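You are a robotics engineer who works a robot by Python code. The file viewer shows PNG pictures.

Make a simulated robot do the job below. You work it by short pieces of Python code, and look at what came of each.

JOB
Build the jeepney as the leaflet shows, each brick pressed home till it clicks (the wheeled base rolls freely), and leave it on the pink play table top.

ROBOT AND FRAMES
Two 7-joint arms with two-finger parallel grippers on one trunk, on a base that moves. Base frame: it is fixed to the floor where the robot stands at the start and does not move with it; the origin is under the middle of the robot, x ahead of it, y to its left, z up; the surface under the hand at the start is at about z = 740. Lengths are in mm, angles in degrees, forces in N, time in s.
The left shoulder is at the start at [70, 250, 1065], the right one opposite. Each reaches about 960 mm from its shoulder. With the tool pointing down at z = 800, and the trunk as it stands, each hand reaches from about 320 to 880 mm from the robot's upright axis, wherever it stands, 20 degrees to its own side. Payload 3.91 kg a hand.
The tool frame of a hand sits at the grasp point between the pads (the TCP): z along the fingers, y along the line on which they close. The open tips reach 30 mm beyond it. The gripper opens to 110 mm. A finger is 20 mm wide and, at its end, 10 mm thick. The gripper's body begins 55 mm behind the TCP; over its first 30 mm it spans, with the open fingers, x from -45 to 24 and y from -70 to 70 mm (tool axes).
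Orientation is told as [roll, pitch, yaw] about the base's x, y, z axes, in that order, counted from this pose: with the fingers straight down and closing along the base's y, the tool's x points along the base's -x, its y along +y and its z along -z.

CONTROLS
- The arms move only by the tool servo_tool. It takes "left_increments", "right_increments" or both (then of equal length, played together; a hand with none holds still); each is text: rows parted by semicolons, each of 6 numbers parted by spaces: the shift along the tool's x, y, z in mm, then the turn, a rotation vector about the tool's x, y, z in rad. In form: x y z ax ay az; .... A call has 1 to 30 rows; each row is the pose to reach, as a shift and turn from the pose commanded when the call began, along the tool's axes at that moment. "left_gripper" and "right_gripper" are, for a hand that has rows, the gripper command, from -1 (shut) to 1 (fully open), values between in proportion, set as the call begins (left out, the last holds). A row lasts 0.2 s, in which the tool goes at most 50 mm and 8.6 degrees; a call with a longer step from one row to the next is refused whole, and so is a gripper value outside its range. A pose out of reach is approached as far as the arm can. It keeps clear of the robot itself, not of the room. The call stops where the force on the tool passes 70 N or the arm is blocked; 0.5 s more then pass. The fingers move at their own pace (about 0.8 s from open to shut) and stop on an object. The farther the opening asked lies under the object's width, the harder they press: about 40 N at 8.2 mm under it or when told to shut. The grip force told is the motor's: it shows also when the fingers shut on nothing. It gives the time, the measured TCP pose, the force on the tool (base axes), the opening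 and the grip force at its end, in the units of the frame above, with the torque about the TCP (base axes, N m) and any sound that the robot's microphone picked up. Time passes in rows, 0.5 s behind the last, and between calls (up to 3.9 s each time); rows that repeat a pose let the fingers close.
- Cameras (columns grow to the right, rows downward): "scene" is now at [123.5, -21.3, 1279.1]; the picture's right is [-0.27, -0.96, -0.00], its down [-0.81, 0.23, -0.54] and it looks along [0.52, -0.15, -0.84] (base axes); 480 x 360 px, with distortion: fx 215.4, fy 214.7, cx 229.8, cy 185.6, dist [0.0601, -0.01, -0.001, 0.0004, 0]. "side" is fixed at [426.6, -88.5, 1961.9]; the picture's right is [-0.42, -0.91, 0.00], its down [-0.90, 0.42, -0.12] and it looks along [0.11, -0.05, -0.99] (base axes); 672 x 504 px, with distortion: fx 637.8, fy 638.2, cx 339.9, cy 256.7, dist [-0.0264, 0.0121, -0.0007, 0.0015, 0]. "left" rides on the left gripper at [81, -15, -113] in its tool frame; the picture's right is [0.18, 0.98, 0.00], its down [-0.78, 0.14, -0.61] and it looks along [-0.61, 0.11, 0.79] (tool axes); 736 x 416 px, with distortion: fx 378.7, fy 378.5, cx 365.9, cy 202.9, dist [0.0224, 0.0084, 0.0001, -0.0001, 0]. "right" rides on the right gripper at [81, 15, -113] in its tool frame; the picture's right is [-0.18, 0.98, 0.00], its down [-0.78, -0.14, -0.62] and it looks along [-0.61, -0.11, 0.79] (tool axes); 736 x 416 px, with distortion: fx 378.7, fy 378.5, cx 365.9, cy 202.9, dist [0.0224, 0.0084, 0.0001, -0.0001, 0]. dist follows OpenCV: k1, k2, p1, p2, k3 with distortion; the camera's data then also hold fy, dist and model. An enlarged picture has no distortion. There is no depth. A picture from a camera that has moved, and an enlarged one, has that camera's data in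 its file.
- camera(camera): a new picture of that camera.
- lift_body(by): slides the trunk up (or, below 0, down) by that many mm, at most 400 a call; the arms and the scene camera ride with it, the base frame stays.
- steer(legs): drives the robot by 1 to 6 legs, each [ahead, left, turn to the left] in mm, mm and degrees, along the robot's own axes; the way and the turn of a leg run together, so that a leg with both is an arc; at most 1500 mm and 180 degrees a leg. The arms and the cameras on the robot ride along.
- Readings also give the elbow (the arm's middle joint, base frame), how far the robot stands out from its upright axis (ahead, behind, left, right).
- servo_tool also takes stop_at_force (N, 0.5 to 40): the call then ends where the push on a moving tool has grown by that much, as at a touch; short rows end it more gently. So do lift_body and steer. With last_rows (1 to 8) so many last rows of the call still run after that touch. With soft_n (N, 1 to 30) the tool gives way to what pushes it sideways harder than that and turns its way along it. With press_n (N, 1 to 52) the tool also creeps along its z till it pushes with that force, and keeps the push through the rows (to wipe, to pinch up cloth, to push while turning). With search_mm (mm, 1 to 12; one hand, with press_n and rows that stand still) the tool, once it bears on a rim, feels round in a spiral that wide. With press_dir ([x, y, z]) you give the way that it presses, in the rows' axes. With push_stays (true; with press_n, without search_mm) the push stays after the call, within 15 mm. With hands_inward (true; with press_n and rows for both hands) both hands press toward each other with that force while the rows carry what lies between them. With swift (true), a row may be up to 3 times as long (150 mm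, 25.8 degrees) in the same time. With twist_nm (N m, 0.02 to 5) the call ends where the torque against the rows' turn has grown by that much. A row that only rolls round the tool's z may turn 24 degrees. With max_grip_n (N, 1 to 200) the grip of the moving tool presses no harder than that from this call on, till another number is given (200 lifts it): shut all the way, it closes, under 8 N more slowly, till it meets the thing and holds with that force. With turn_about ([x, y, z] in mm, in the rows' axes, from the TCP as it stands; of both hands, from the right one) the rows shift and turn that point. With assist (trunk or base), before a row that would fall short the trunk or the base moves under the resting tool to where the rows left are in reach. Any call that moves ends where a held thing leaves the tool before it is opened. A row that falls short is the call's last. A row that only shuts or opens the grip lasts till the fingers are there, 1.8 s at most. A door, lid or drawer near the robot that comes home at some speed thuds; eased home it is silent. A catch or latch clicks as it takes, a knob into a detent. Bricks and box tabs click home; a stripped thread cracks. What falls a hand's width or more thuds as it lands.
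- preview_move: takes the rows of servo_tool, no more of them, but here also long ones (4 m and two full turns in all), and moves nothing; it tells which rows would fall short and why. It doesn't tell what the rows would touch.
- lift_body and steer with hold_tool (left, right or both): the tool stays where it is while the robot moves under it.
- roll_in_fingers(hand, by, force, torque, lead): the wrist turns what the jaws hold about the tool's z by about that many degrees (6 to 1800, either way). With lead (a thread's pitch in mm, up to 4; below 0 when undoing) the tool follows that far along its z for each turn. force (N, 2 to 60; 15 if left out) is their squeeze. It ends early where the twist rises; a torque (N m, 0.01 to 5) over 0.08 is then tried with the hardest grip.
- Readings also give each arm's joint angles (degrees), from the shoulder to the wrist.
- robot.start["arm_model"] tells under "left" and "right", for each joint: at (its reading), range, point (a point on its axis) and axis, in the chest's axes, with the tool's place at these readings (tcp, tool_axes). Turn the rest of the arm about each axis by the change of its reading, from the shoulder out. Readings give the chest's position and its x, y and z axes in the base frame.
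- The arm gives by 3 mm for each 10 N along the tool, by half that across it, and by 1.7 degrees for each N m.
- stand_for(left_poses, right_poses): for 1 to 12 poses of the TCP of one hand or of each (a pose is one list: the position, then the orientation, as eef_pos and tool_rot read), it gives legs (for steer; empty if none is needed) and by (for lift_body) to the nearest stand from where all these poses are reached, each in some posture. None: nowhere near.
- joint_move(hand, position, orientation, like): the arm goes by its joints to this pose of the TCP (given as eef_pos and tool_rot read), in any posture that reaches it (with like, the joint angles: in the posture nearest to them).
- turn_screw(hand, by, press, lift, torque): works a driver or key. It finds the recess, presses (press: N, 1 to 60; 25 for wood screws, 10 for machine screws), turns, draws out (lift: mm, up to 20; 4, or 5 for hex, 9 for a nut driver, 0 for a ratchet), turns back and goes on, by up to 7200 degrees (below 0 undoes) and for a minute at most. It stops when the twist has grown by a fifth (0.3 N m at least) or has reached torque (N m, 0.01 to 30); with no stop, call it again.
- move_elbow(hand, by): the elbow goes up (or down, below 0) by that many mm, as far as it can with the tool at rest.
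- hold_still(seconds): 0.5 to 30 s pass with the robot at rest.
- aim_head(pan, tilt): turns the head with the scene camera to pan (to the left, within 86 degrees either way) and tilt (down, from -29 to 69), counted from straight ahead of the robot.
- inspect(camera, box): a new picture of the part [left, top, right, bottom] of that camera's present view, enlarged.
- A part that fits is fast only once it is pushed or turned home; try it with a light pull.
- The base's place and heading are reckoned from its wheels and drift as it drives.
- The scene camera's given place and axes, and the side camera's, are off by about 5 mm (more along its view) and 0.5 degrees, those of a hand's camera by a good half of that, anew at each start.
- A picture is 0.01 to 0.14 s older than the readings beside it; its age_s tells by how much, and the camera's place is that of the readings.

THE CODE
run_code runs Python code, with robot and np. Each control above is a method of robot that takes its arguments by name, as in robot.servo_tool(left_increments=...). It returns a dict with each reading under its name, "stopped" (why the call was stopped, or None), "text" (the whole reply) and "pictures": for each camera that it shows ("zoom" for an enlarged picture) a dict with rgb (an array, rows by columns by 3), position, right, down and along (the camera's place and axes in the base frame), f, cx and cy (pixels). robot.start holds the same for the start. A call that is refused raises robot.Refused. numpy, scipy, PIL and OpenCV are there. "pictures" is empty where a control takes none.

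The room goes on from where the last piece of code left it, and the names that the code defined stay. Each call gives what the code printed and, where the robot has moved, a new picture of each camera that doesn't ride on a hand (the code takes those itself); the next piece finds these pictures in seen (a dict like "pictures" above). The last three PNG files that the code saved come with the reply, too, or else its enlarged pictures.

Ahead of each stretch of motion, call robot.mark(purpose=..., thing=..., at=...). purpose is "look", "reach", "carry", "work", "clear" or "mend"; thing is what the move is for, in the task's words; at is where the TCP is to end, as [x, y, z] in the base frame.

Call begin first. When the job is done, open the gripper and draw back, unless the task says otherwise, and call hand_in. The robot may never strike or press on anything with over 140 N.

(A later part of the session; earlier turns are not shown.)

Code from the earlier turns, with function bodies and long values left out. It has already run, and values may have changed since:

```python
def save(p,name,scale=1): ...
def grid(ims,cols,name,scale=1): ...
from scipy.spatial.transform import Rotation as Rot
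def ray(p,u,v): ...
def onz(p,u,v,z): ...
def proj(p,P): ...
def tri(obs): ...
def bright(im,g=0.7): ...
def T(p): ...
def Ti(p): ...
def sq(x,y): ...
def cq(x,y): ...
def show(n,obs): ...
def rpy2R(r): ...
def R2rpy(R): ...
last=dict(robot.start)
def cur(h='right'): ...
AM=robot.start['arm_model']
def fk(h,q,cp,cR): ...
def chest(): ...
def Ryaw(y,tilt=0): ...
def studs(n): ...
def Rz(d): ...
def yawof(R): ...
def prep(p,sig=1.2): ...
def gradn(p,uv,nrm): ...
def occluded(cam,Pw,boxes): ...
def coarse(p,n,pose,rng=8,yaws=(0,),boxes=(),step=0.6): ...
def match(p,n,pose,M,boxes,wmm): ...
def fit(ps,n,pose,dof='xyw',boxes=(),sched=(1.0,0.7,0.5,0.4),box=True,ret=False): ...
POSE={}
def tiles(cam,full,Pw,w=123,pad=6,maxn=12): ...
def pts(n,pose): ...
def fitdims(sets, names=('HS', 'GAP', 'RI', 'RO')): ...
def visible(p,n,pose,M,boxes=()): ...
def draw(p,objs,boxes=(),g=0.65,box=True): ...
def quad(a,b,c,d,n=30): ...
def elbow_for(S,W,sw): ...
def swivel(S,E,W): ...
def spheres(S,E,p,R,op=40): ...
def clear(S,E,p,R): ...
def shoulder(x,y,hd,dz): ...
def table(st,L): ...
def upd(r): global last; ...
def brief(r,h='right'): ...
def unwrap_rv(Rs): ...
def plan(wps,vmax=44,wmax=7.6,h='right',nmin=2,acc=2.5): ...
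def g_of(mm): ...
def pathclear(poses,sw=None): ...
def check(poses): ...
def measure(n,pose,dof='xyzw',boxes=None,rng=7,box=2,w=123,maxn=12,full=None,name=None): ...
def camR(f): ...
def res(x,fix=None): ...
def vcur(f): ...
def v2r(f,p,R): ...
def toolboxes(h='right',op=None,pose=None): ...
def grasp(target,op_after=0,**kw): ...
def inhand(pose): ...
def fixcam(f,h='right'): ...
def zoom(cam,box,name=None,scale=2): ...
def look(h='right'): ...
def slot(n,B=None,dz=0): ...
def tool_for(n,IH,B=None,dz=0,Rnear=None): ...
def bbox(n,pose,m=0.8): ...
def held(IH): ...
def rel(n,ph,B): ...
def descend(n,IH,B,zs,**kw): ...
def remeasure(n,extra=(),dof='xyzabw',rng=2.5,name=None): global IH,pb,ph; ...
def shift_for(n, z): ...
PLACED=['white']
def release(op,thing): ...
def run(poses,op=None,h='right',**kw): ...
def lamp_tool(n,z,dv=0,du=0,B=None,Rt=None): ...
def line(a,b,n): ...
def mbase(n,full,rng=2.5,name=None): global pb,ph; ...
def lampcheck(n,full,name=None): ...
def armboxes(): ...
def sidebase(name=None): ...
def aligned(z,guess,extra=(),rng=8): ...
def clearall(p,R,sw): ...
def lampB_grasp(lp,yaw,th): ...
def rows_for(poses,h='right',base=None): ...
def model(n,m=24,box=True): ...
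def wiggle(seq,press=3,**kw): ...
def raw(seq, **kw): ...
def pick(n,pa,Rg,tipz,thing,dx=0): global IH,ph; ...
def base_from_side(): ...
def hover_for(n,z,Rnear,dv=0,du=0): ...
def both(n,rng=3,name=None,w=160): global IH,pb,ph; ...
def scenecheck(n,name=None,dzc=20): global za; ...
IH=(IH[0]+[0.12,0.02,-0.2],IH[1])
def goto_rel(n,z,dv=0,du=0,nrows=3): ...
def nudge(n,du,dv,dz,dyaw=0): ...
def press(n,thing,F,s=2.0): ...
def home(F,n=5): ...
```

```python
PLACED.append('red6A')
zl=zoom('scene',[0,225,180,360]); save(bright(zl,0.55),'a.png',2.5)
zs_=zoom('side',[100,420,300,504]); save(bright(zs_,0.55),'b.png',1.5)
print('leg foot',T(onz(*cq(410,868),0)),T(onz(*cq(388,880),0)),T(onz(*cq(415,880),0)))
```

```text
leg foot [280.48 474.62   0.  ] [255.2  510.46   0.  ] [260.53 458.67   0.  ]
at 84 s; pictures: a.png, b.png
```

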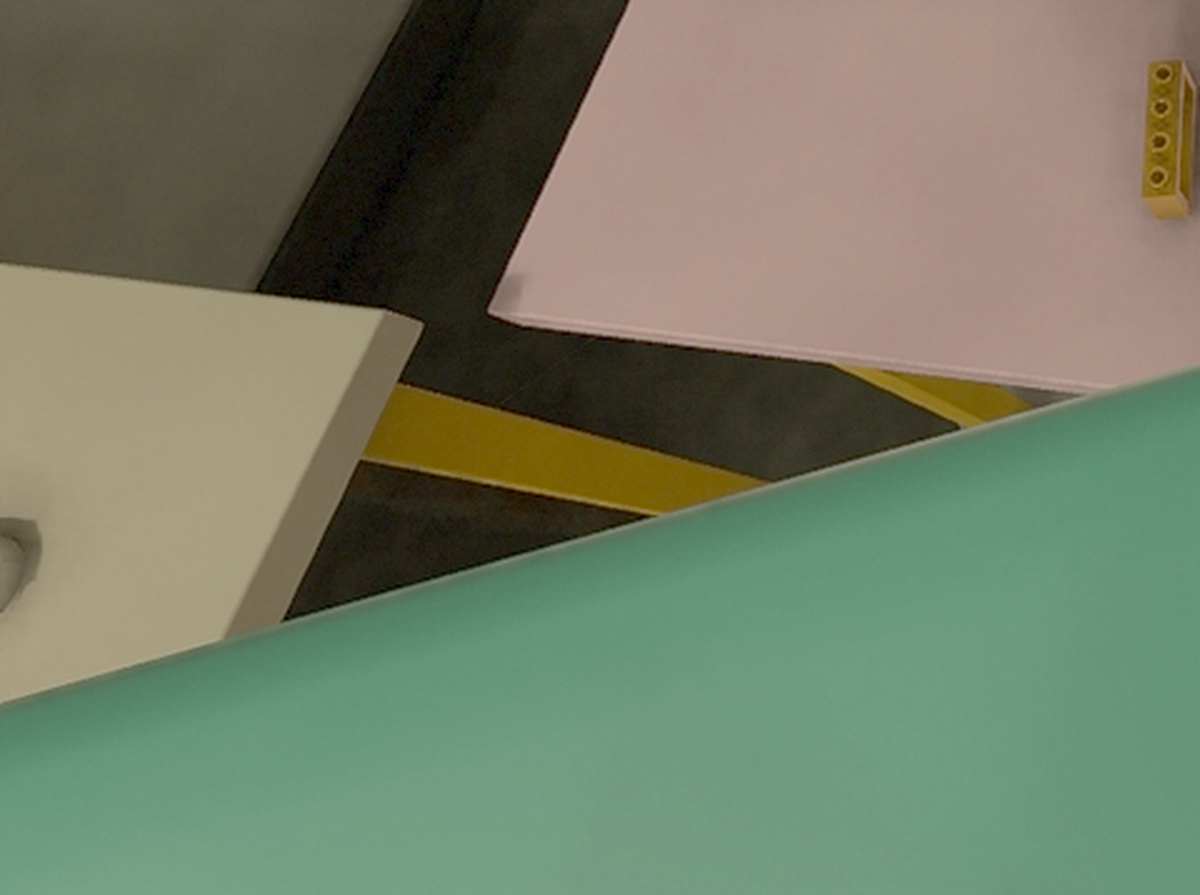

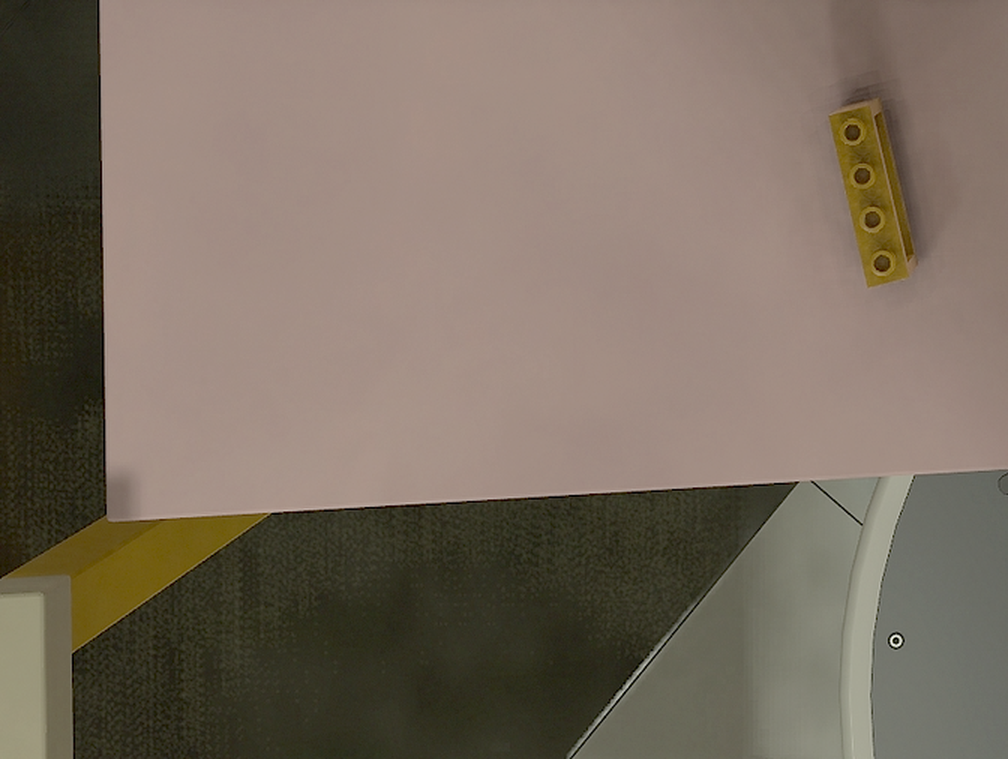

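```python
m_=AM['right']; QR=np.array(m_['range'])
def fkj(q,cp,cR):
    Rr=np.eye(3); t=np.zeros(3); P=[];A=[]
    for i in range(7):
        p=np.array(m_['point'][i]); a=np.array(m_['axis'][i]); a=a/np.linalg.norm(a)
        P.append(Rr@p+t); A.append(Rr@a)
        Ri=Rot.from_rotvec(a*np.radians(q[i]-m_['at'][i])).as_matrix(); t=t+Rr@(p-Ri@p); Rr=Rr@Ri
    tcp=cR@(Rr@np.array(m_['tcp'])+t)+cp; Rt=cR@Rr@np.array(m_['tool_axes']).T; P=np.array(P)@cR.T+cp; A=np.array(A)@cR.T
    J=np.vstack([np.cross(A,tcp-P).T/1000,A.T]); U,_,Vt=np.linalg.svd(Rt); return tcp,U@Vt,P,J
def simik(q,poses,cp,cR,W=np.ones(7),sub=3):
    q=np.array(q,float); out=[]; p0,R0_,_,_=fkj(q,cp,cR)
    for p,R in poses:
        for s in range(1,sub+2):
            tcp,Rt,P,J=fkj(q,cp,cR); f=1/max(1,sub+1-s)
            e=np.r_[(p-tcp)/1000,Rot.from_matrix(R@Rt.T).as_rotvec()]*f
            Jw=J*W; q=q+np.degrees(W*(Jw.T@np.linalg.solve(Jw@Jw.T+1e-6*np.eye(6),e)))
        out.append((q.copy(),fkj(q,cp,cR)[2]))
    return out
Q=[[64.2,81.9,-63.2,123.5,-92.3,92.9,-139.2],[54.8,-7.3,-85.4,80.4,-126.5,92.4,-75.1],[52.3,62.1,-71.9,97.9,-109.5,76.5,-122.6],[41.4,67.3,-76.4,126.8,-124.0,75.9,-95.8],[52.3,59.8,-70.4,91.4,-109.1,77.0,-126.2],[50.0,63.0,-68.5,76.8,-115.8,58.1,-139.6],[43.6,67.4,-70.9,113.6,-133.4,69.8,-103.3],[31.3,49.5,-68.1,129.4,-133.9,92.2,-22.8],[44.3,49.3,-55.7,90.8,-117.3,86.4,-33.4]]
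cp,cR=chest()
def interp(a,b,n=12):
    Ea,Eb=unwrap_rv([a[1],b[1]]); return [(a[0]+(b[0]-a[0])*t,rpy2R(Ea+(Eb-Ea)*t)) for t in np.linspace(0,1,n+1)[1:]]
for a,b in zip(Q[:-1],Q[1:]):
    A=fkj(a,cp,cR);B=fkj(b,cp,cR); o=simik(a,interp(A[:2],B[:2]),cp,cR); P=o[-1][1]
    print('pred sw %.0f'%swivel(P[1],P[3],P[5]),'true %.0f'%swivel(B[2][1],B[2][3],B[2][5]),o[-1][0]-b)
```

```text
pred sw -30 true -30 [-0.21 -0.02  0.24 -0.   -0.26  0.18 -0.14]
pred sw 0 true -1 [ 2.44  0.34 -3.28  0.    0.91 -1.2   0.43]
pred sw 1 true 1 [ 0.74  0.07 -0.85  0.    0.09 -0.26  0.18]
pred sw -2 true -3 [ 0.37  0.07 -0.53  0.    0.18 -0.2   0.07]
pred sw 2 true 2 [ 0.35  0.06 -0.54  0.    0.17 -0.16  0.09]
pred sw 1 true 1 [ 0.3   0.04 -0.36  0.    0.04 -0.09  0.09]
pred sw -22 true -21 [-1.45 -0.4   1.68 -0.   -0.46  0.79 -0.77]
pred sw -18 true -18 [-0.49 -0.22  0.79 -0.   -0.37  0.37 -0.19]
at 84 s; pictures: none, as the robot has not moved
```

```python
def setsw(q,sw,cp,cR):
    q=np.array(q,float); p0,R0_,P,J=fkj(q,cp,cR)
    for it in range(200):
        tcp,Rt,P,J=fkj(q,cp,cR); s=swivel(P[1],P[3],P[5])
        if abs(s-sw)<0.3: break
        nv=np.linalg.svd(J)[2][-1]; P2=fkj(q+nv*0.5,cp,cR)[2]; ds=(swivel(P2[1],P2[3],P2[5])-s)/0.5
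        q=q+nv*np.clip((sw-s)/ds,-4,4); q=simik(q,[(p0,R0_)],cp,cR,sub=1)[-1][0]
    return q
def evalpath(q,poses,cp,cR,verbose=False):
    o=simik(q,poses,cp,cR); worst=('',999); lim=999
    for (qq,P),(p,R) in zip(o,poses):
        c=clear(P[1],P[3],p,R); l=min((qq-QR[:,0]).min(),(QR[:,1]-qq).min()); lim=min(lim,l)
        if c[1]<worst[1]: worst=c
        if verbose: print(T(p),'elbow',T(P[3]),'sw %.0f'%swivel(P[1],P[3],P[5]),c,qq.round(0))
    P=o[-1][1]; return o[-1][0],(worst,round(lim),round(swivel(P[1],P[3],P[5])))
def chain(L,n=7): 
    out=[]
    for a,b in zip(L[:-1],L[1:]): out+=interp(a,b,n)
    return out
def chest_at(X,Y,hd,dz): return Ti([X,Y,0])+Rz(hd)@np.array([7,-3,0])+[0,0,1065+dz],Rz(hd)@cR
def drive_hold(q,a,b,pose):
    for t in np.linspace(0,1,9)[1:]:
        c=chest_at(*(np.array(a)*(1-t)+np.array(b)*t)); q=simik(q,[pose],*c)[-1][0]
    return q,c
qn=np.array(last['right_joint angles']); A0=(cur()[0]+[0,0,50],Ryaw(-113.5)); q1=simik(qn,interp(cur(),A0,3),cp,cR)[-1][0]
rB=(POSE['red6B'][0]+[0,0,18],Ryaw(-133)); wd=(POSE['wind'][0]+[0,0,0],Ryaw(-111.7)); carR=(Ti([632,-105,812]),Ryaw(-113.5)); carW=(Ti([655,-145,835]),Ryaw(-23.5))
up=lambda a,z:(a[0]+[0,0,z],a[1])
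for st in [(70,150,15,160),(80,150,20,160),(100,130,15,160),(120,110,15,160),(80,150,25,200),(140,100,10,160),(150,90,20,200)]:
    q2,c=drive_hold(q1,(0,0,0,160),st,A0); P=fkj(q2,*c)[2]; print(st,'leg',round(np.hypot(245-st[0],450-st[1])-290),'sw after drive %.0f'%swivel(P[1],P[3],P[5]))
    for sw in (None,10,30,45):
        q=q2 if sw is None else setsw(q2,sw,*c)
        q,e1=evalpath(q,chain([A0,(Ti([725,20,860]),Ryaw(-120)),up(rB,50),rB]),*c)
        q,e2=evalpath(q,chain([rB,up(rB,60),(Ti([715,-10,860]),Ryaw(-120)),up(carR,40),carR]),*c)
        q,e3=evalpath(q,chain([carR,up(carR,50),(Ti([730,20,860]),Ryaw(-112)),up(wd,60),wd]),*c)
        q,e4=evalpath(q,chain([wd,up(wd,70),(Ti([730,0,880]),Ryaw(-100)),up(carW,40),carW]),*c)
        print('    ',sw,e1,e2,e3,e4)
```

```text
(70, 150, 15, 160) leg 57 sw after drive 33
     None (('leaf', 36), 26, -18) (('leaf', 36), 22, 39) (('leaf', -37), 21, -30) (('leaf', -34), 21, 43)
     10 (('wall', 60), 3, 36) (('wall', 61), 1, 15) (('wall', 46), 2, 32) (('wall', 46), 2, 9)
     30 (('leaf', 44), 30, -12) (('leaf', 46), 22, 37) (('leaf', -17), 21, -23) (('leaf', -13), 25, 40)
     45 (('leaf', 18), 15, -35) (('leaf', 17), 14, 50) (('leaf', -44), 14, -44) (('leaf', -42), 13, 53)
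(80, 150, 20, 160) leg 52 sw after drive 45
     None (('leaf', 51), 27, -13) (('leaf', 52), 20, 51) (('leaf', -24), 19, -28) (('leaf', -21), 21, 55)
     10 (('wall', 60), 9, 33) (('wall', 61), 8, 15) (('wall', 46), 9, 30) (('wall', 46), 8, 12)
     30 (('wall', 60), 27, 9) (('wall', 61), 20, 38) (('wall', 46), 19, 0) (('wall', 46), 24, 38)
     45 (('leaf', 51), 27, -13) (('leaf', 52), 20, 51) (('leaf', -24), 19, -28) (('leaf', -21), 21, 55)
(100, 130, 15, 160) leg 61 sw after drive 32
     None (('leaf', 55), 24, -20) (('leaf', 55), 17, 39) (('leaf', -25), 16, -31) (('leaf', -22), 20, 44)
     10 (('wall', 60), 2, 34) (('wall', 61), -1, 16) (('wall', 46), 1, 31) (('wall', 46), 1, 9)
     30 (('wall', 60), 24, -14) (('wall', 61), 17, 37) (('leaf', -7), 16, -24) (('leaf', -3), 20, 40)
     45 (('leaf', 36), 14, -37) (('leaf', 35), 12, 48) (('wall', 46), -25, 41) (('wall', 46), -24, 58)
(120, 110, 15, 160) leg 72 sw after drive 31
     None (('wall', 60), 21, -22) (('wall', 61), 13, 36) (('leaf', -20), 13, -32) (('leaf', -17), 16, 42)
     10 (('wall', 60), -1, 35) (('wall', 61), -5, 16) (('wall', 46), -4, 31) (('wall', 46), -2, 9)
     30 (('wall', 60), 21, -20) (('wall', 61), 13, 36) (('leaf', -15), 13, -30) (('leaf', -12), 16, 41)
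     45 (('leaf', 46), 11, -40) (('leaf', 45), 7, 8) (('wall', 46), -27, 35) (('wall', 46), -26, 3)
(80, 150, 25, 200) leg 52 sw after drive 57
     None (('wall', 60), 29, -5) (('wall', 61), 23, 63) (('leaf', 4), 22, -24) (('leaf', 7), 26, 68)
     10 (('wall', 60), -11, 45) (('wall', 61), -12, 14) (('wall', 46), -12, 41) (('wall', 46), -13, 15)
     30 (('wall', 60), 26, 27) (('wall', 61), 16, 39) (('wall', 46), 17, 20) (('wall', 46), 22, 37)
     45 (('wall', 60), 29, 10) (('wall', 61), 23, 54) (('wall', 46), 22, -3) (('wall', 46), 26, 55)
(140, 100, 10, 160) leg 75 sw after drive 19
     None (('wall', 60), 19, -27) (('wall', 61), 12, 24) (('leaf', -19), 11, -34) (('leaf', -16), 14, 30)
     10 (('leaf', 48), -74, -45) (('leaf', 47), -74, 20) (('wall', 46), -52, 34) (('wall', 46), -61, 49)
     30 (('wall', 60), -20, 41) (('wall', 61), -19, 19) (('wall', 46), -29, 34) (('wall', 46), -27, 48)
     45 (('wall', 60), -17, 46) (('wall', 61), -16, 44) (('wall', 46), -29, 38) (('wall', 46), -29, 50)
(150, 90, 20, 200) leg 82 sw after drive 41
     None (('wall', 60), 18, -19) (('wall', 61), 11, 46) (('leaf', 18), 10, -31) (('leaf', 22), 14, 54)
     10 (('wall', 26), -21, 41) (('wall', 27), -23, 15) (('wall', 28), -22, 36) (('wall', 29), -28, 17)
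     30 (('wall', 37), 18, 14) (('wall', 37), 11, 40) (('wall', 34), 10, 8) (('wall', 32), 14, 39)
     45 (('wall', 60), 18, -27) (('wall', 61), 11, 48) (('leaf', -4), 10, -38) (('leaf', -1), 14, 59)
at 84 s; pictures: none, as the robot has not moved
```

```python
carWin=(Ti([656,-90,830]),Ryaw(-113.5)); carRoof=(Ti([655,-105,860]),Ryaw(-113.5)); carG=(Ti([655,-145,875]),Ryaw(-23.5))
wA=(POSE['winA'][0]+[0,0,-5],Ryaw(-105.7)); wB=(POSE['winB'][0]+[0,0,-5],Ryaw(-11.6)); wB2=(wB[0],Ryaw(-191.6)); bl=(POSE['blue'][0]+[0,0,25],Ryaw(-162.4)); gr=(POSE['green'][0]+[0,0,18],Ryaw(-103.9))
def ride(q,a,b):
    worst=('',999)
    for t in np.linspace(0,1,13)[1:]:
        c=chest_at(*(np.array(a)*(1-t)+np.array(b)*t)); tcp,Rt,P,J=fkj(q,*c); k=clear(P[1],P[3],tcp,Rt)
        if k[1]<worst[1]: worst=k
    return c,worst,(tcp,Rt)
for st in [(80,150,20,160),(70,160,15,160),(60,170,20,160)]:
  A1=(Ti([635,-115,900]),Ryaw(-133-st[2])); q1,e=evalpath(qn,chain([cur(),A0,A1]),cp,cR); print(st,'lift',e)
  for sw in (0,15,30,45):
    q=setsw(q1,sw,cp,cR); c,w,P1=ride(q,(0,0,0,160),st); E=[]
    for L in ([P1,up(rB,50),rB],[rB,up(rB,60),(Ti([715,-10,860]),Ryaw(-120)),up(carR,40),carR],[carR,up(carR,50),(Ti([730,20,860]),Ryaw(-112)),up(wd,60),wd],[wd,up(wd,70),(Ti([730,0,880]),Ryaw(-100)),up(carW,40),carW],
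              [carW,up(carW,70),(Ti([470,-130,900]),Ryaw(-60)),(Ti([350,-20,860]),Ryaw(-100)),up(wA,50),wA],[wA,up(wA,50),(Ti([400,-120,890]),Ryaw(-110)),up(carWin,60),carWin],
              [carWin,up(carWin,70),(Ti([400,-120,900]),Ryaw(-80)),up(wB,60),wB],[wB,up(wB,60),(Ti([400,-120,900]),Ryaw(-80)),up(carWin,60),carWin],[carWin,up(carWin,70),up(bl,60),bl],[bl,up(bl,60),up(carRoof,40),carRoof],[carRoof,up(carRoof,40),up(gr,60),gr],[gr,up(gr,80),up(carG,40),carG]):
        q,e=evalpath(q,chain(L,5),*c); E.append('%s%d/%d/%d'%(e[0][0][:3],e[0][1],e[1],e[2]))
    print('  ',sw,'ride',w,T(P1[0]).round(),' '.join(E))
```

```text
(80, 150, 20, 160) lift (('leaf', 86), 18, -20)
   0 ride ('leaf', 31) [723. 261. 900.] lea51/36/7 wal61/20/40 wal46/19/-4 wal46/24/40 lea42/-57/-51 lea21/-57/29 lea-7/-16/2 lea0/-16/31 nbt38/-4/55 nbt46/-4/30 nbt45/12/58 nbt56/14/38
   15 ride ('leaf', 31) [723. 261. 900.] lea51/30/22 wal61/20/28 wal46/19/18 wal46/24/25 lea42/-43/-76 lea21/-43/3 lea24/-83/-79 lea23/-83/13 nbt38/-26/24 nbt46/-26/9 nbt45/-1/21 nbt56/-2/19
   30 ride ('leaf', 31) [723. 261. 900.] lea51/8/37 wal61/-1/10 wal46/0/35 wal46/-1/7 lea42/-35/-96 lea21/-35/-25 lea24/-75/-91 lea23/-75/-20 nbt38/-42/-6 nbt46/-42/-20 nbt45/-14/-7 nbt56/-14/0
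   45 ride ('leaf', 31) [723. 261. 900.] lea51/-9/52 wal61/-84/65 wal46/-84/45 wal46/-95/66 lea42/-170/11 lea21/-167/42 lea-39/-152/-18 lea-37/-153/42 nbt38/-188/75 nbt46/-186/49 nbt45/-156/78 nbt56/-152/93
(70, 160, 15, 160) lift (('leaf', 88), 19, -20)
   0 ride ('leaf', 32) [720. 214. 900.] lea53/35/4 wal61/23/34 lea34/22/-5 lea41/27/33 lea42/-14/23 lea21/-11/26 lea-5/-15/1 lea2/-15/25 nbt38/-3/45 nbt46/-3/22 nbt45/14/45 nbt56/16/26
   15 ride ('leaf', 32) [720. 214. 900.] lea53/32/21 wal61/22/26 wal46/22/17 wal46/25/22 lea42/-51/-58 lea21/-51/14 lea24/-91/-67 lea23/-91/22 nbt38/-10/35 nbt46/-9/18 nbt45/11/33 nbt56/11/22
   30 ride ('leaf', 32) [720. 214. 900.] lea53/11/37 wal61/0/13 wal46/0/34 wal46/0/7 lea42/-40/-80 lea21/-40/-22 lea24/-81/-79 lea23/-81/-13 nbt38/-33/-4 nbt46/-33/-14 nbt45/-5/-5 nbt56/-5/3
   45 ride ('leaf', 32) [720. 214. 900.] lea53/-6/51 wal61/-73/55 wal46/-74/44 wal46/-83/57 lea42/-138/0 lea21/-135/37 lea-2/-130/-34 lea-2/-128/38 nbt38/-181/81 nbt46/-178/56 nbt45/-132/80 nbt56/-129/95
(60, 170, 20, 160) lift (('leaf', 86), 18, -20)
   0 ride ('leaf', 23) [703. 281. 900.] lea35/36/8 wal61/24/41 lea43/23/-3 wal46/28/40 lea42/-52/-26 lea21/-51/29 lea24/-15/15 lea23/-43/29 nbt38/-7/48 nbt46/-7/27 nbt45/12/49 nbt56/11/32
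   15 ride ('leaf', 23) [703. 281. 900.] lea35/30/23 wal61/22/28 wal46/23/18 wal46/26/24 lea42/-38/-52 lea21/-38/5 lea24/-80/-71 lea23/-80/15 nbt38/-23/23 nbt46/-23/11 nbt45/2/22 nbt56/1/19
   30 ride ('leaf', 23) [703. 281. 900.] lea35/8/38 wal61/1/9 wal46/1/36 wal46/0/6 lea42/-30/-72 lea21/-30/-22 lea24/-71/-84 lea23/-71/-17 nbt38/-38/-7 nbt46/-38/-17 nbt45/-11/-6 nbt56/-11/0
   45 ride ('leaf', 23) [703. 281. 900.] lea35/-9/52 wal61/-86/66 wal46/-87/44 wal46/-20/-9 lea42/-44/-88 lea21/-44/-41 lea24/-66/-95 lea23/-66/-39 nbt38/-46/-27 nbt46/-46/-39 nbt45/-18/-24 nbt56/-18/-14
at 84 s; pictures: none, as the robot has not moved
```

```python
release(32,'red 1x6 brick')
ST2=(70,160,15,160); A1=(Ti([650,-115,900]),Ryaw(-148))
p,R=cur(); pl=plan([(p+[0,0,35],R),A1],vmax=30)
q1,e=evalpath(last['right_joint angles'],pl,cp,cR); q=setsw(q1,16,cp,cR); dzE=fkj(q,cp,cR)[2][3][2]-fkj(q1,cp,cR)[2][3][2]; print(e,dzE,q,ride(q,(0,0,0,160),ST2)[1])
robot.mark(purpose='reach',thing='second red 1x6 brick',at=[float(x) for x in rB[0]+[0,0,40]])
r=run(pl,op=38)
r=upd(robot.move_elbow(hand='right',by=float(round(dzE)))); brief(r)
z=sidebase('a.png')
print(ride(np.array(last['right_joint angles']),(0,0,0,160),ST2)[1])
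```

```text
op 32.3 F [-0.4, 0.6, 0.0] None
(('leaf', 93), 19, -20) 169.37079088550377 [  91.96   56.94 -113.61  100.88  -92.99   68.26   12.25] ('leaf', 46)
t 88.2 stop None pos [ 559.1 -349.1  884.2] rot [0.3, 0.3, -148.2] F [-0.1, 0.4, 0.7] M [0.01, -0.02, 0.02] op 38.3 grip 0.1 {"right joints allow a turn about the tool's z of": [180.0, -180.0]}
   q [43.8, 53.7, -50.7, 102.1, -115.4, 94.0, 6.2] elbow [ 251.6 -563.3 1054.7] sw -19 chest z 1227.4 clear ('leaf', 96)
   miss [ -1.71  -0.94 -15.8 ] rot [-0.1  -0.41 -0.2 ]
t 90.2 stop None pos [ 559.1 -349.2  884.5] rot [0.4, 0.2, -148.1] F [-0.4, 0.2, 0.3] M [0.01, 0.0, 0.03] op 38.3 grip 0.0 {}
   q [90.7, 57.5, -113.9, 102.1, -95.3, 67.0, 13.6] elbow [ 301.1 -575.4 1220.8] sw 16 chest z 1227.2 clear ('leaf', 96)
side: base moved (u,v) [-0.13  2.54] yaw 0.26 total [4.02 3.03] -1.11 {'n': 196, 'med': 0.14}
('leaf', 43)
at 90 s; pictures: scene, side, a.png
```

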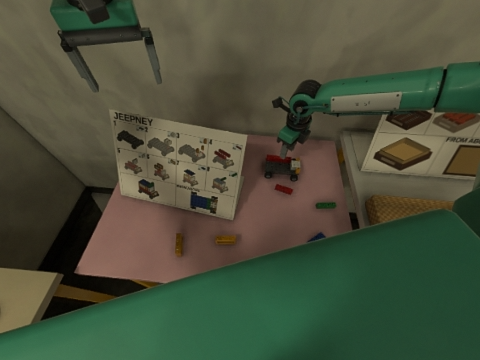

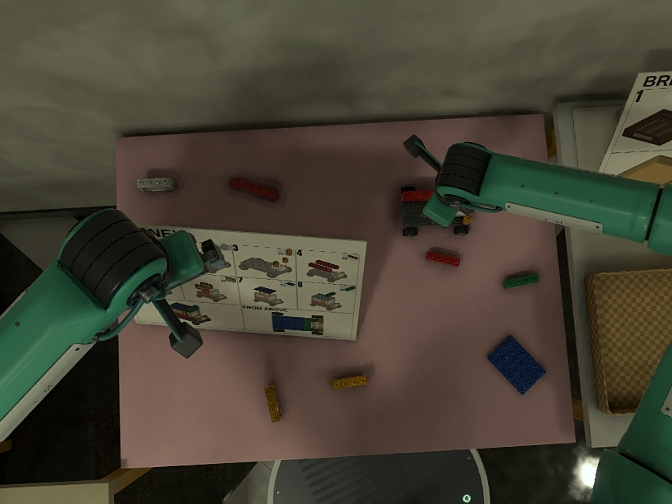

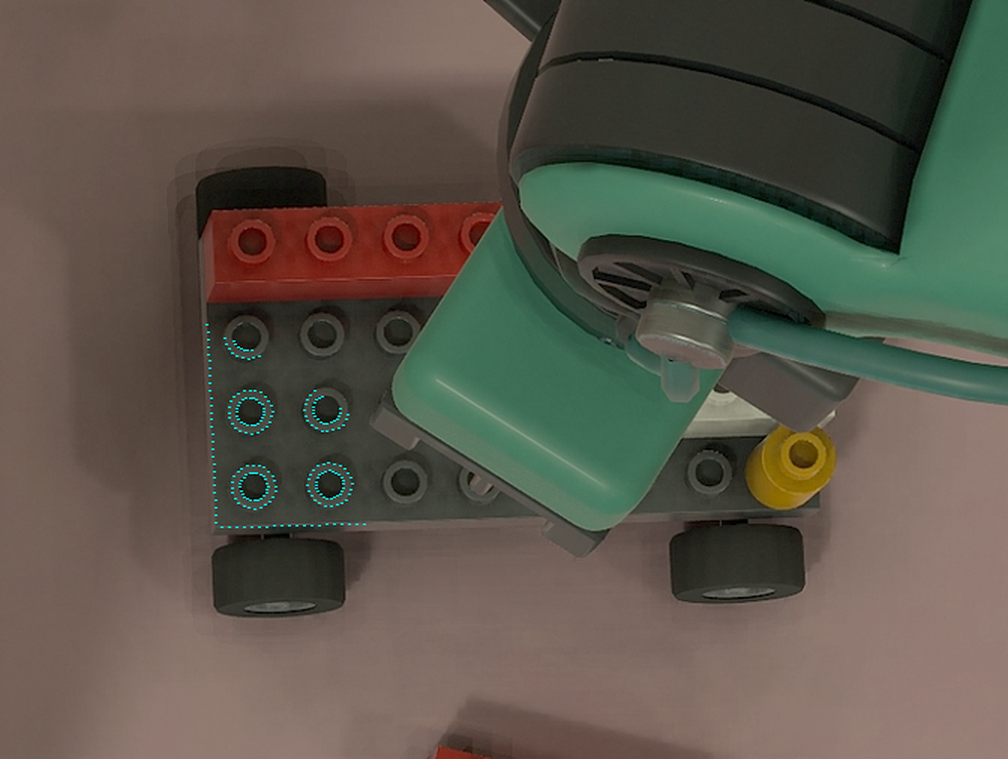

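```python
print(p, pl[0][0],pl[-1][0]); print(r['text'])
full=look(); save(bright(full),'a.png')
```

```text
[ 596.7 -348.3  809. ] [ 596.7  -348.3   816.84] [ 560.81 -348.16  900.  ]
time_s: 90.2
left_eef_pos: [574.7, 66.9, 1199.8]
left_tool_rot: [0.1, 0.1, 0.1]
left_contact_force: [0.2, -0.6, -0.4]
left_moment: [0.01, -0.01, 0.03]
left_opening: 110.1
left_grip_force: 0.0
left_joint angles: [109.4, 25.5, -91.4, 93.7, -72.2, 95.7, -111.0]
left_elbow: [422.1, 404.0, 1348.9]
right_eef_pos: [559.1, -349.2, 884.5]
right_tool_rot: [0.4, 0.2, -148.1]
right_contact_force: [-0.4, 0.2, 0.3]
right_moment: [0.01, 0.0, 0.03]
right_opening: 38.3
right_grip_force: 0.0
right_joint angles: [90.7, 57.5, -113.9, 102.1, -95.3, 67.0, 13.6]
right_elbow: [301.1, -575.4, 1220.8]
trunk travel left (down, up): [-661.0, 279.0]
robot x, y, heading: [-2.2, 1.2, -0.1]
stands out: [660.0, 290.0, 471.0, 661.0]
chest position: [4.6, -1.3, 1227.2]
chest axes: [[1.0, -0.0001, -0.0041], [0.0001, 1.0, 0.0008], [0.0041, -0.0008, 1.0]]
head pan, tilt: [-15.9, 57.2]
at 90 s; pictures: a.png
```

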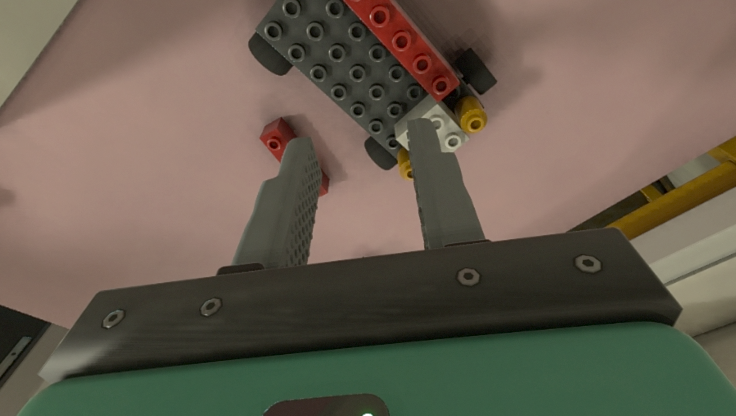

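```python
D=Ti([70,160,0])-np.array([-2.2,1.2,0]); leg=Rz(-7.5)@D*1.003; print(leg)
robot.mark(purpose='reach',thing='second red 1x6 brick',at=[float(x) for x in rB[0]+[0,0,106]])
r=upd(robot.steer(legs=[[float(round(leg[0])),float(round(leg[1])),15.0]])); brief(r); print(last['robot x, y, heading'],T(cur()[0]),last['left_eef_pos'])
full=look(); save(bright(full),'a.png')
pa,ts=measure('red6B',POSE['red6B'],dof='xyzw',full=full,rng=14,w=140,name='b.png'); print(pa[0]-POSE['red6B'][0])
```

```text
[141.79 104.11   0.  ]
t 92.4 stop None pos [755.8 -69.7 883.9] rot [0.1, 0.2, -132.8] F [0.0, -0.6, -0.2] M [0.02, -0.03, 0.01] op 38.3 grip 0.0 {}
   q [90.6, 57.6, -113.7, 102.1, -95.3, 67.1, 13.6] elbow [ 566.9 -355.6 1220.9] sw 16 chest z 1226.7 clear ('wall', 58)
[123.2, 126.1, 15.2] [727.63 215.96 883.9 ] [662.8, 336.7, 1200.4]
red6B [755.41 -54.79 759.64] rpy [   0.      0.   -132.53] {'n': 362, 'med': 0.18} 2 tiles
[-0.5   4.81  0.94]
at 92 s; pictures: scene, side, a.png, b.png
```

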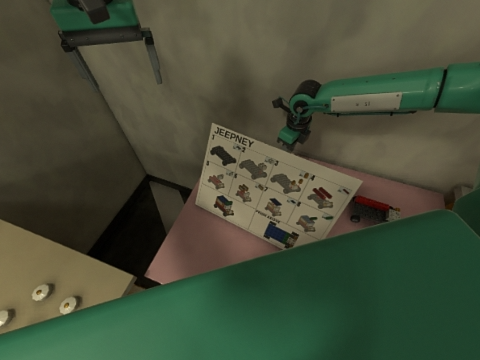

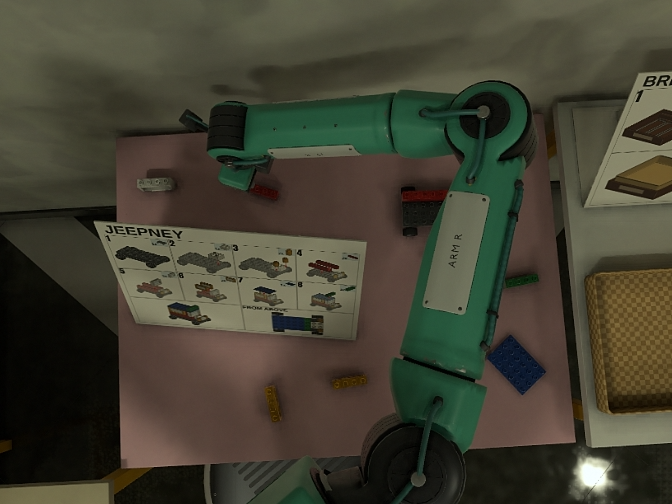

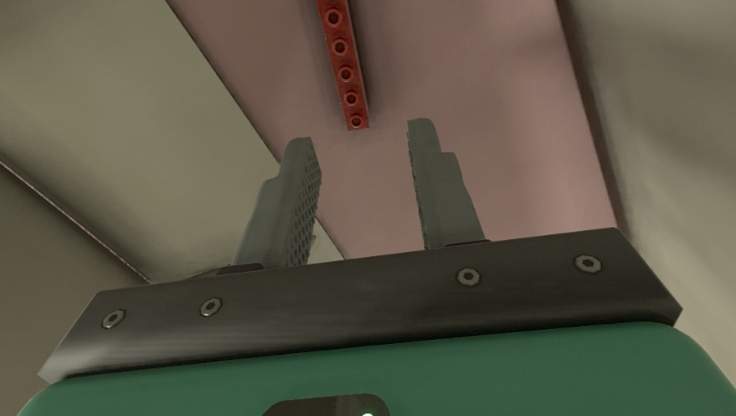

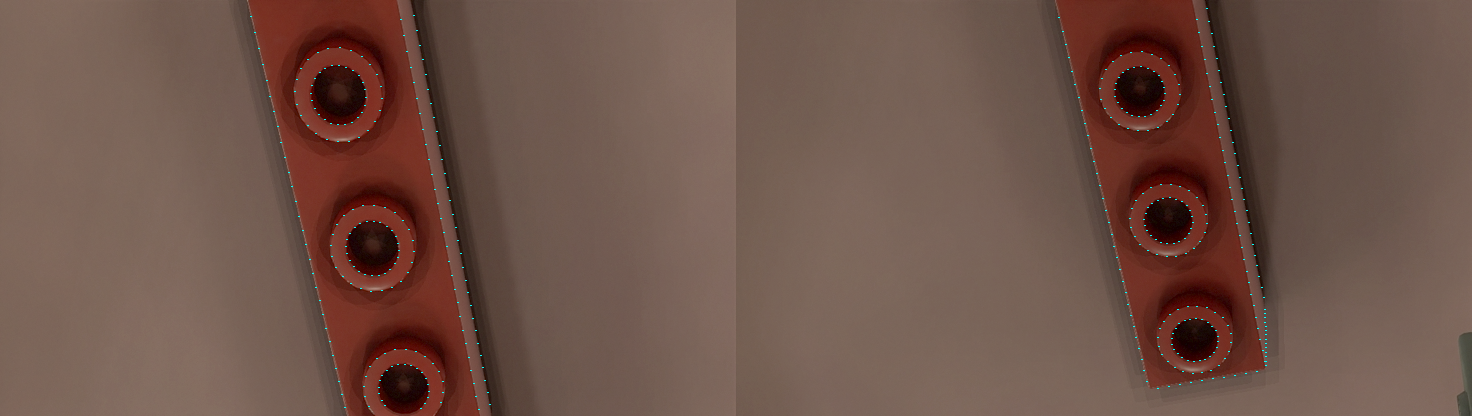

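```python
def simcheck(pl,verbose=False):
    cp_,cR_=chest(); q=np.array(last['right_joint angles']); tcp,Rt,_,_=fkj(q,cp_,cR_); p,R=cur()
    cp_=cp_+(p-tcp); qq,e=evalpath(q,pl,cp_,cR_,verbose); print(len(pl),'rows; sim',e,qq.round(0),robot.preview_move(right_increments=rows_for(pl[:30]))['text'])
Rg=Ryaw(yawof(pa[1])); simcheck(plan([(pa[0]+[0,0,18.3],Rg)],vmax=16))
def grasp(target,**kw):
    d=np.linalg.norm(target[0]-cur()[0]); pl=plan([target],vmax=16 if d<60 else 26,acc=1.5 if d<60 else 2.5); r=run(pl,**kw)
    if r.get('stopped'): return r
    r=upd(robot.servo_tool(right_increments='0 0 0 0 0 0',right_gripper=-1)); brief(r); return r
pick('red6B',pa,Rg,7.5,'second red 1x6 brick')
z=sidebase('c.png')
```

```text
9 rows; sim (('wall', 58), 31, 21) [  80.   51. -116.   93.  -99.   57.   15.] every row is in reach
t 94.1 stop None pos [754.8 -54.5 777.6] rot [0.1, 0.1, -132.8] F [0.4, 0.3, 0.1] M [0.04, 0.01, 0.03] op 38.3 grip 0.1 {"right joints allow a turn about the tool's z of": [160.0, -180.0]}
   q [80.4, 50.7, -116.1, 93.7, -100.2, 57.1, 15.6] elbow [ 589.4 -317.2 1170.9] sw 21 chest z 1226.7 clear ('wall', 64)
   miss [-0.61  0.29 -0.34] rot [ 0.01 -0.14 -0.27]
t 94.7 stop None pos [755.2 -52.2 776.5] rot [0.2, 0.1, -132.2] F [0.1, 0.6, -0.3] M [-0.01, -0.02, -0.01] op 14.4 grip 40.5 {'left_mean force': [-0.02, -0.1, -0.26], 'right_mean force': [0.34, 0.02, -0.26], "right joints allow a turn about the tool's z of": [160.0, -180.0]}
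   q [80.3, 50.7, -116.1, 93.6, -100.1, 57.0, 15.0] elbow [ 589.4 -317.2 1170.9] sw 21 chest z 1226.6 clear ('wall', 64)
red6B [755.36 -52.17 758.94] rpy [   0.37   -0.24 -132.31] {'n': 345, 'med': 0.44} 4 tiles
in hand [ 0.1   0.03 17.56] [ 0.17 -0.34 -0.11] tips above bottom 6.8
side: base moved (u,v) [-1.01  0.03] yaw -0.01 total [4.45 3.95] -1.12 {'n': 74, 'med': 0.15}
at 95 s; pictures: scene, side, a.png, b.png, c.png
```

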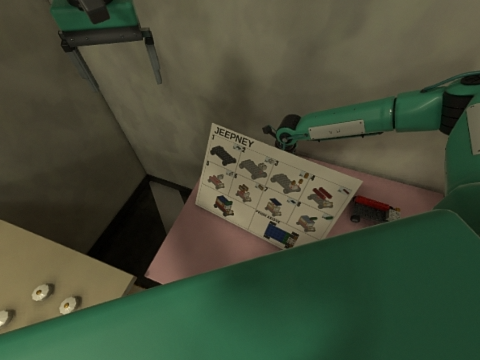

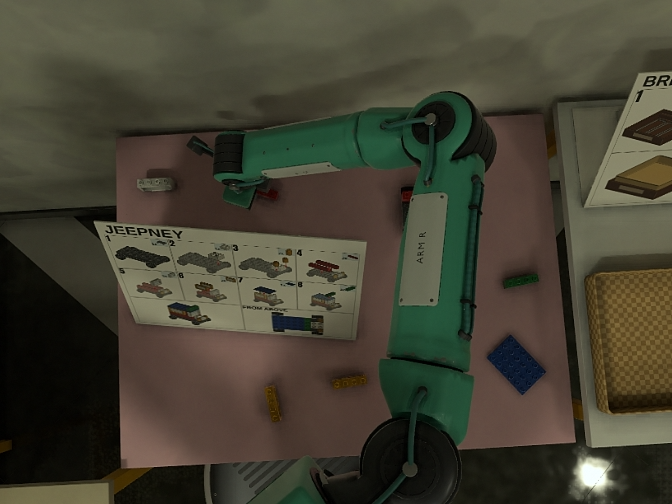

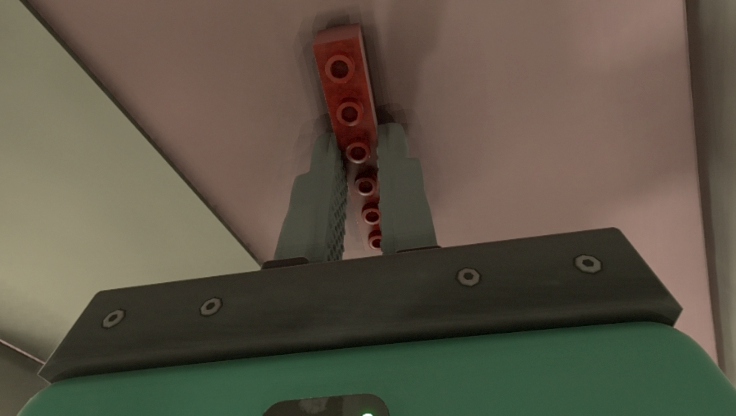

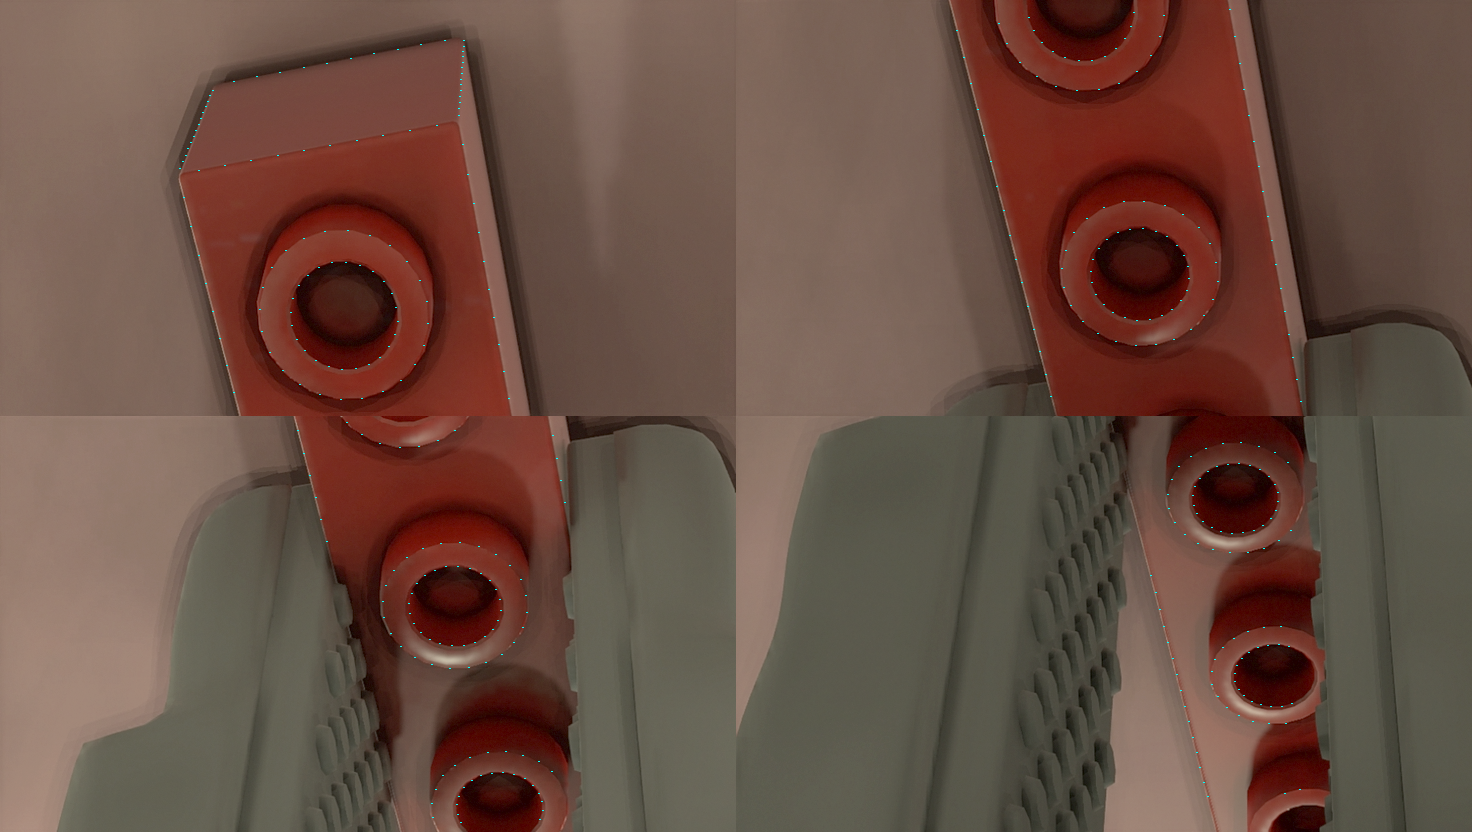

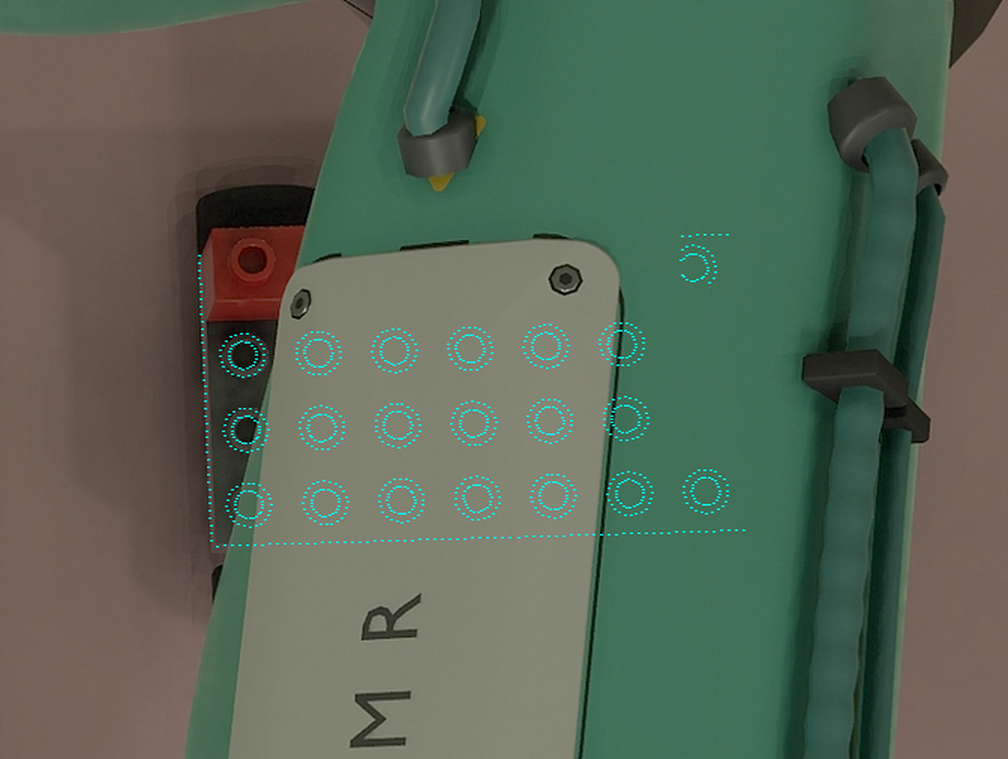

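```python
b=base_from_side(); POSE['base']=(b[0]+[0.5,2.5,0],b[1])
h1=hover_for('red6B',38,Ryaw(-113),-2,-2); h2=hover_for('red6B',11,Ryaw(-113),-2,-2)
p,R=cur()
pl=plan([(p+[0,-3,42],R),(Ti([718,60,848]),Ryaw(-122)),(Ti([680,-75,852]),Ryaw(-115)),h1],vmax=40)+line(h1,h2,4); simcheck(pl); print(np.array([T(x[0]+x[1]@IH[0])-[0,0,19.2] for x in pl]))
```

```text
17 rows; sim (('wall', 61), 23, 24) [  86.  103. -124.  119. -110.   57.  -30.] every row is in reach
[[720.78 231.89 751.08]
 [721.5  230.1  777.47]
 [723.46 200.32 796.27]
 [723.59 163.09 802.8 ]
 [722.78 125.51 806.87]
 [720.81  87.86 809.69]
 [716.87  50.31 811.7 ]
 [713.1   12.72 813.15]
 [707.49 -24.64 814.27]
 [694.77 -60.05 815.07]
 [665.3  -82.6  814.41]
 [641.4  -93.61 811.6 ]
 [630.98 -97.91 810.3 ]
 [630.98 -97.91 806.35]
 [630.98 -97.91 796.8 ]
 [630.98 -97.91 787.26]
 [630.98 -97.91 783.3 ]]
at 95 s; pictures: scene, side
```

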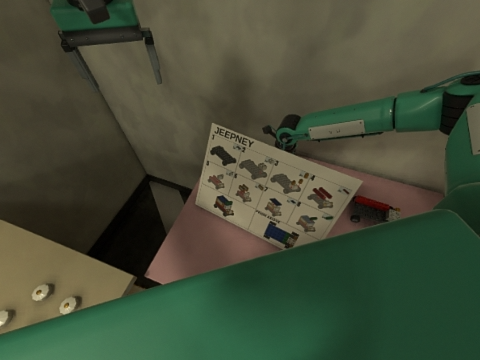

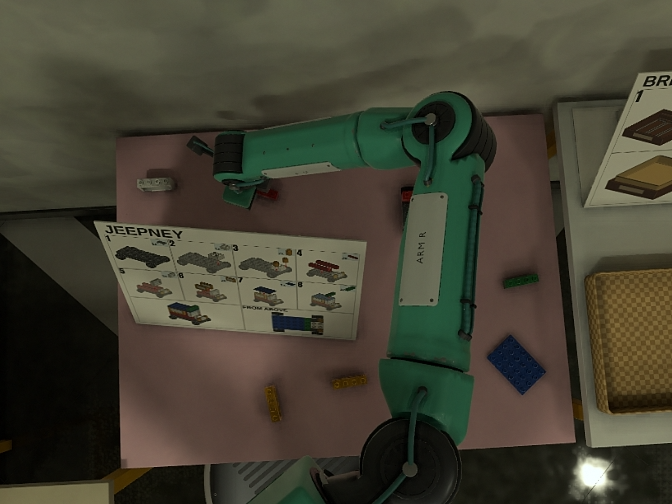

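```python
robot.mark(purpose='carry',thing='second red 1x6 brick',at=[float(x) for x in h2[0]])
r=run(pl)
d=both('red6B',7,'b.png')
```

```text
t 98.6 stop None pos [ 549.6 -327.1  822.2] rot [-0.3, 0.0, -113.7] F [-0.1, 0.7, -0.3] M [0.02, 0.01, 0.01] op 14.4 grip 40.4 {"right joints allow a turn about the tool's z of": [200.0, -140.0]}
   q [85.6, 102.6, -123.4, 119.4, -109.7, 57.2, -28.9] elbow [ 293.5 -499.8 1220.1] sw 24 chest z 1224.5 clear ('leaf', 82)
   miss [ 0.17 -1.67  2.14] rot [-0.26  0.26 -0.38]
red6B [ 549.55 -326.99  804.63] rpy [  -0.18   -0.32 -113.88] {'n': 348, 'med': 0.39} 4 tiles
in hand moved [-0.01 -0.03  0.01]
base [ 569.   -353.44  772.32] rpy [   0.13   -0.09 -113.17] {'n': 461, 'med': 0.22} 3 tiles
red6B bottom rel. to its place (u,v,z) [-0.54 -4.32 13.2 ] lean(u,v) deg [-0.23  0.31] yaw -0.71
at 99 s; pictures: scene, side, a.png, b.png
```

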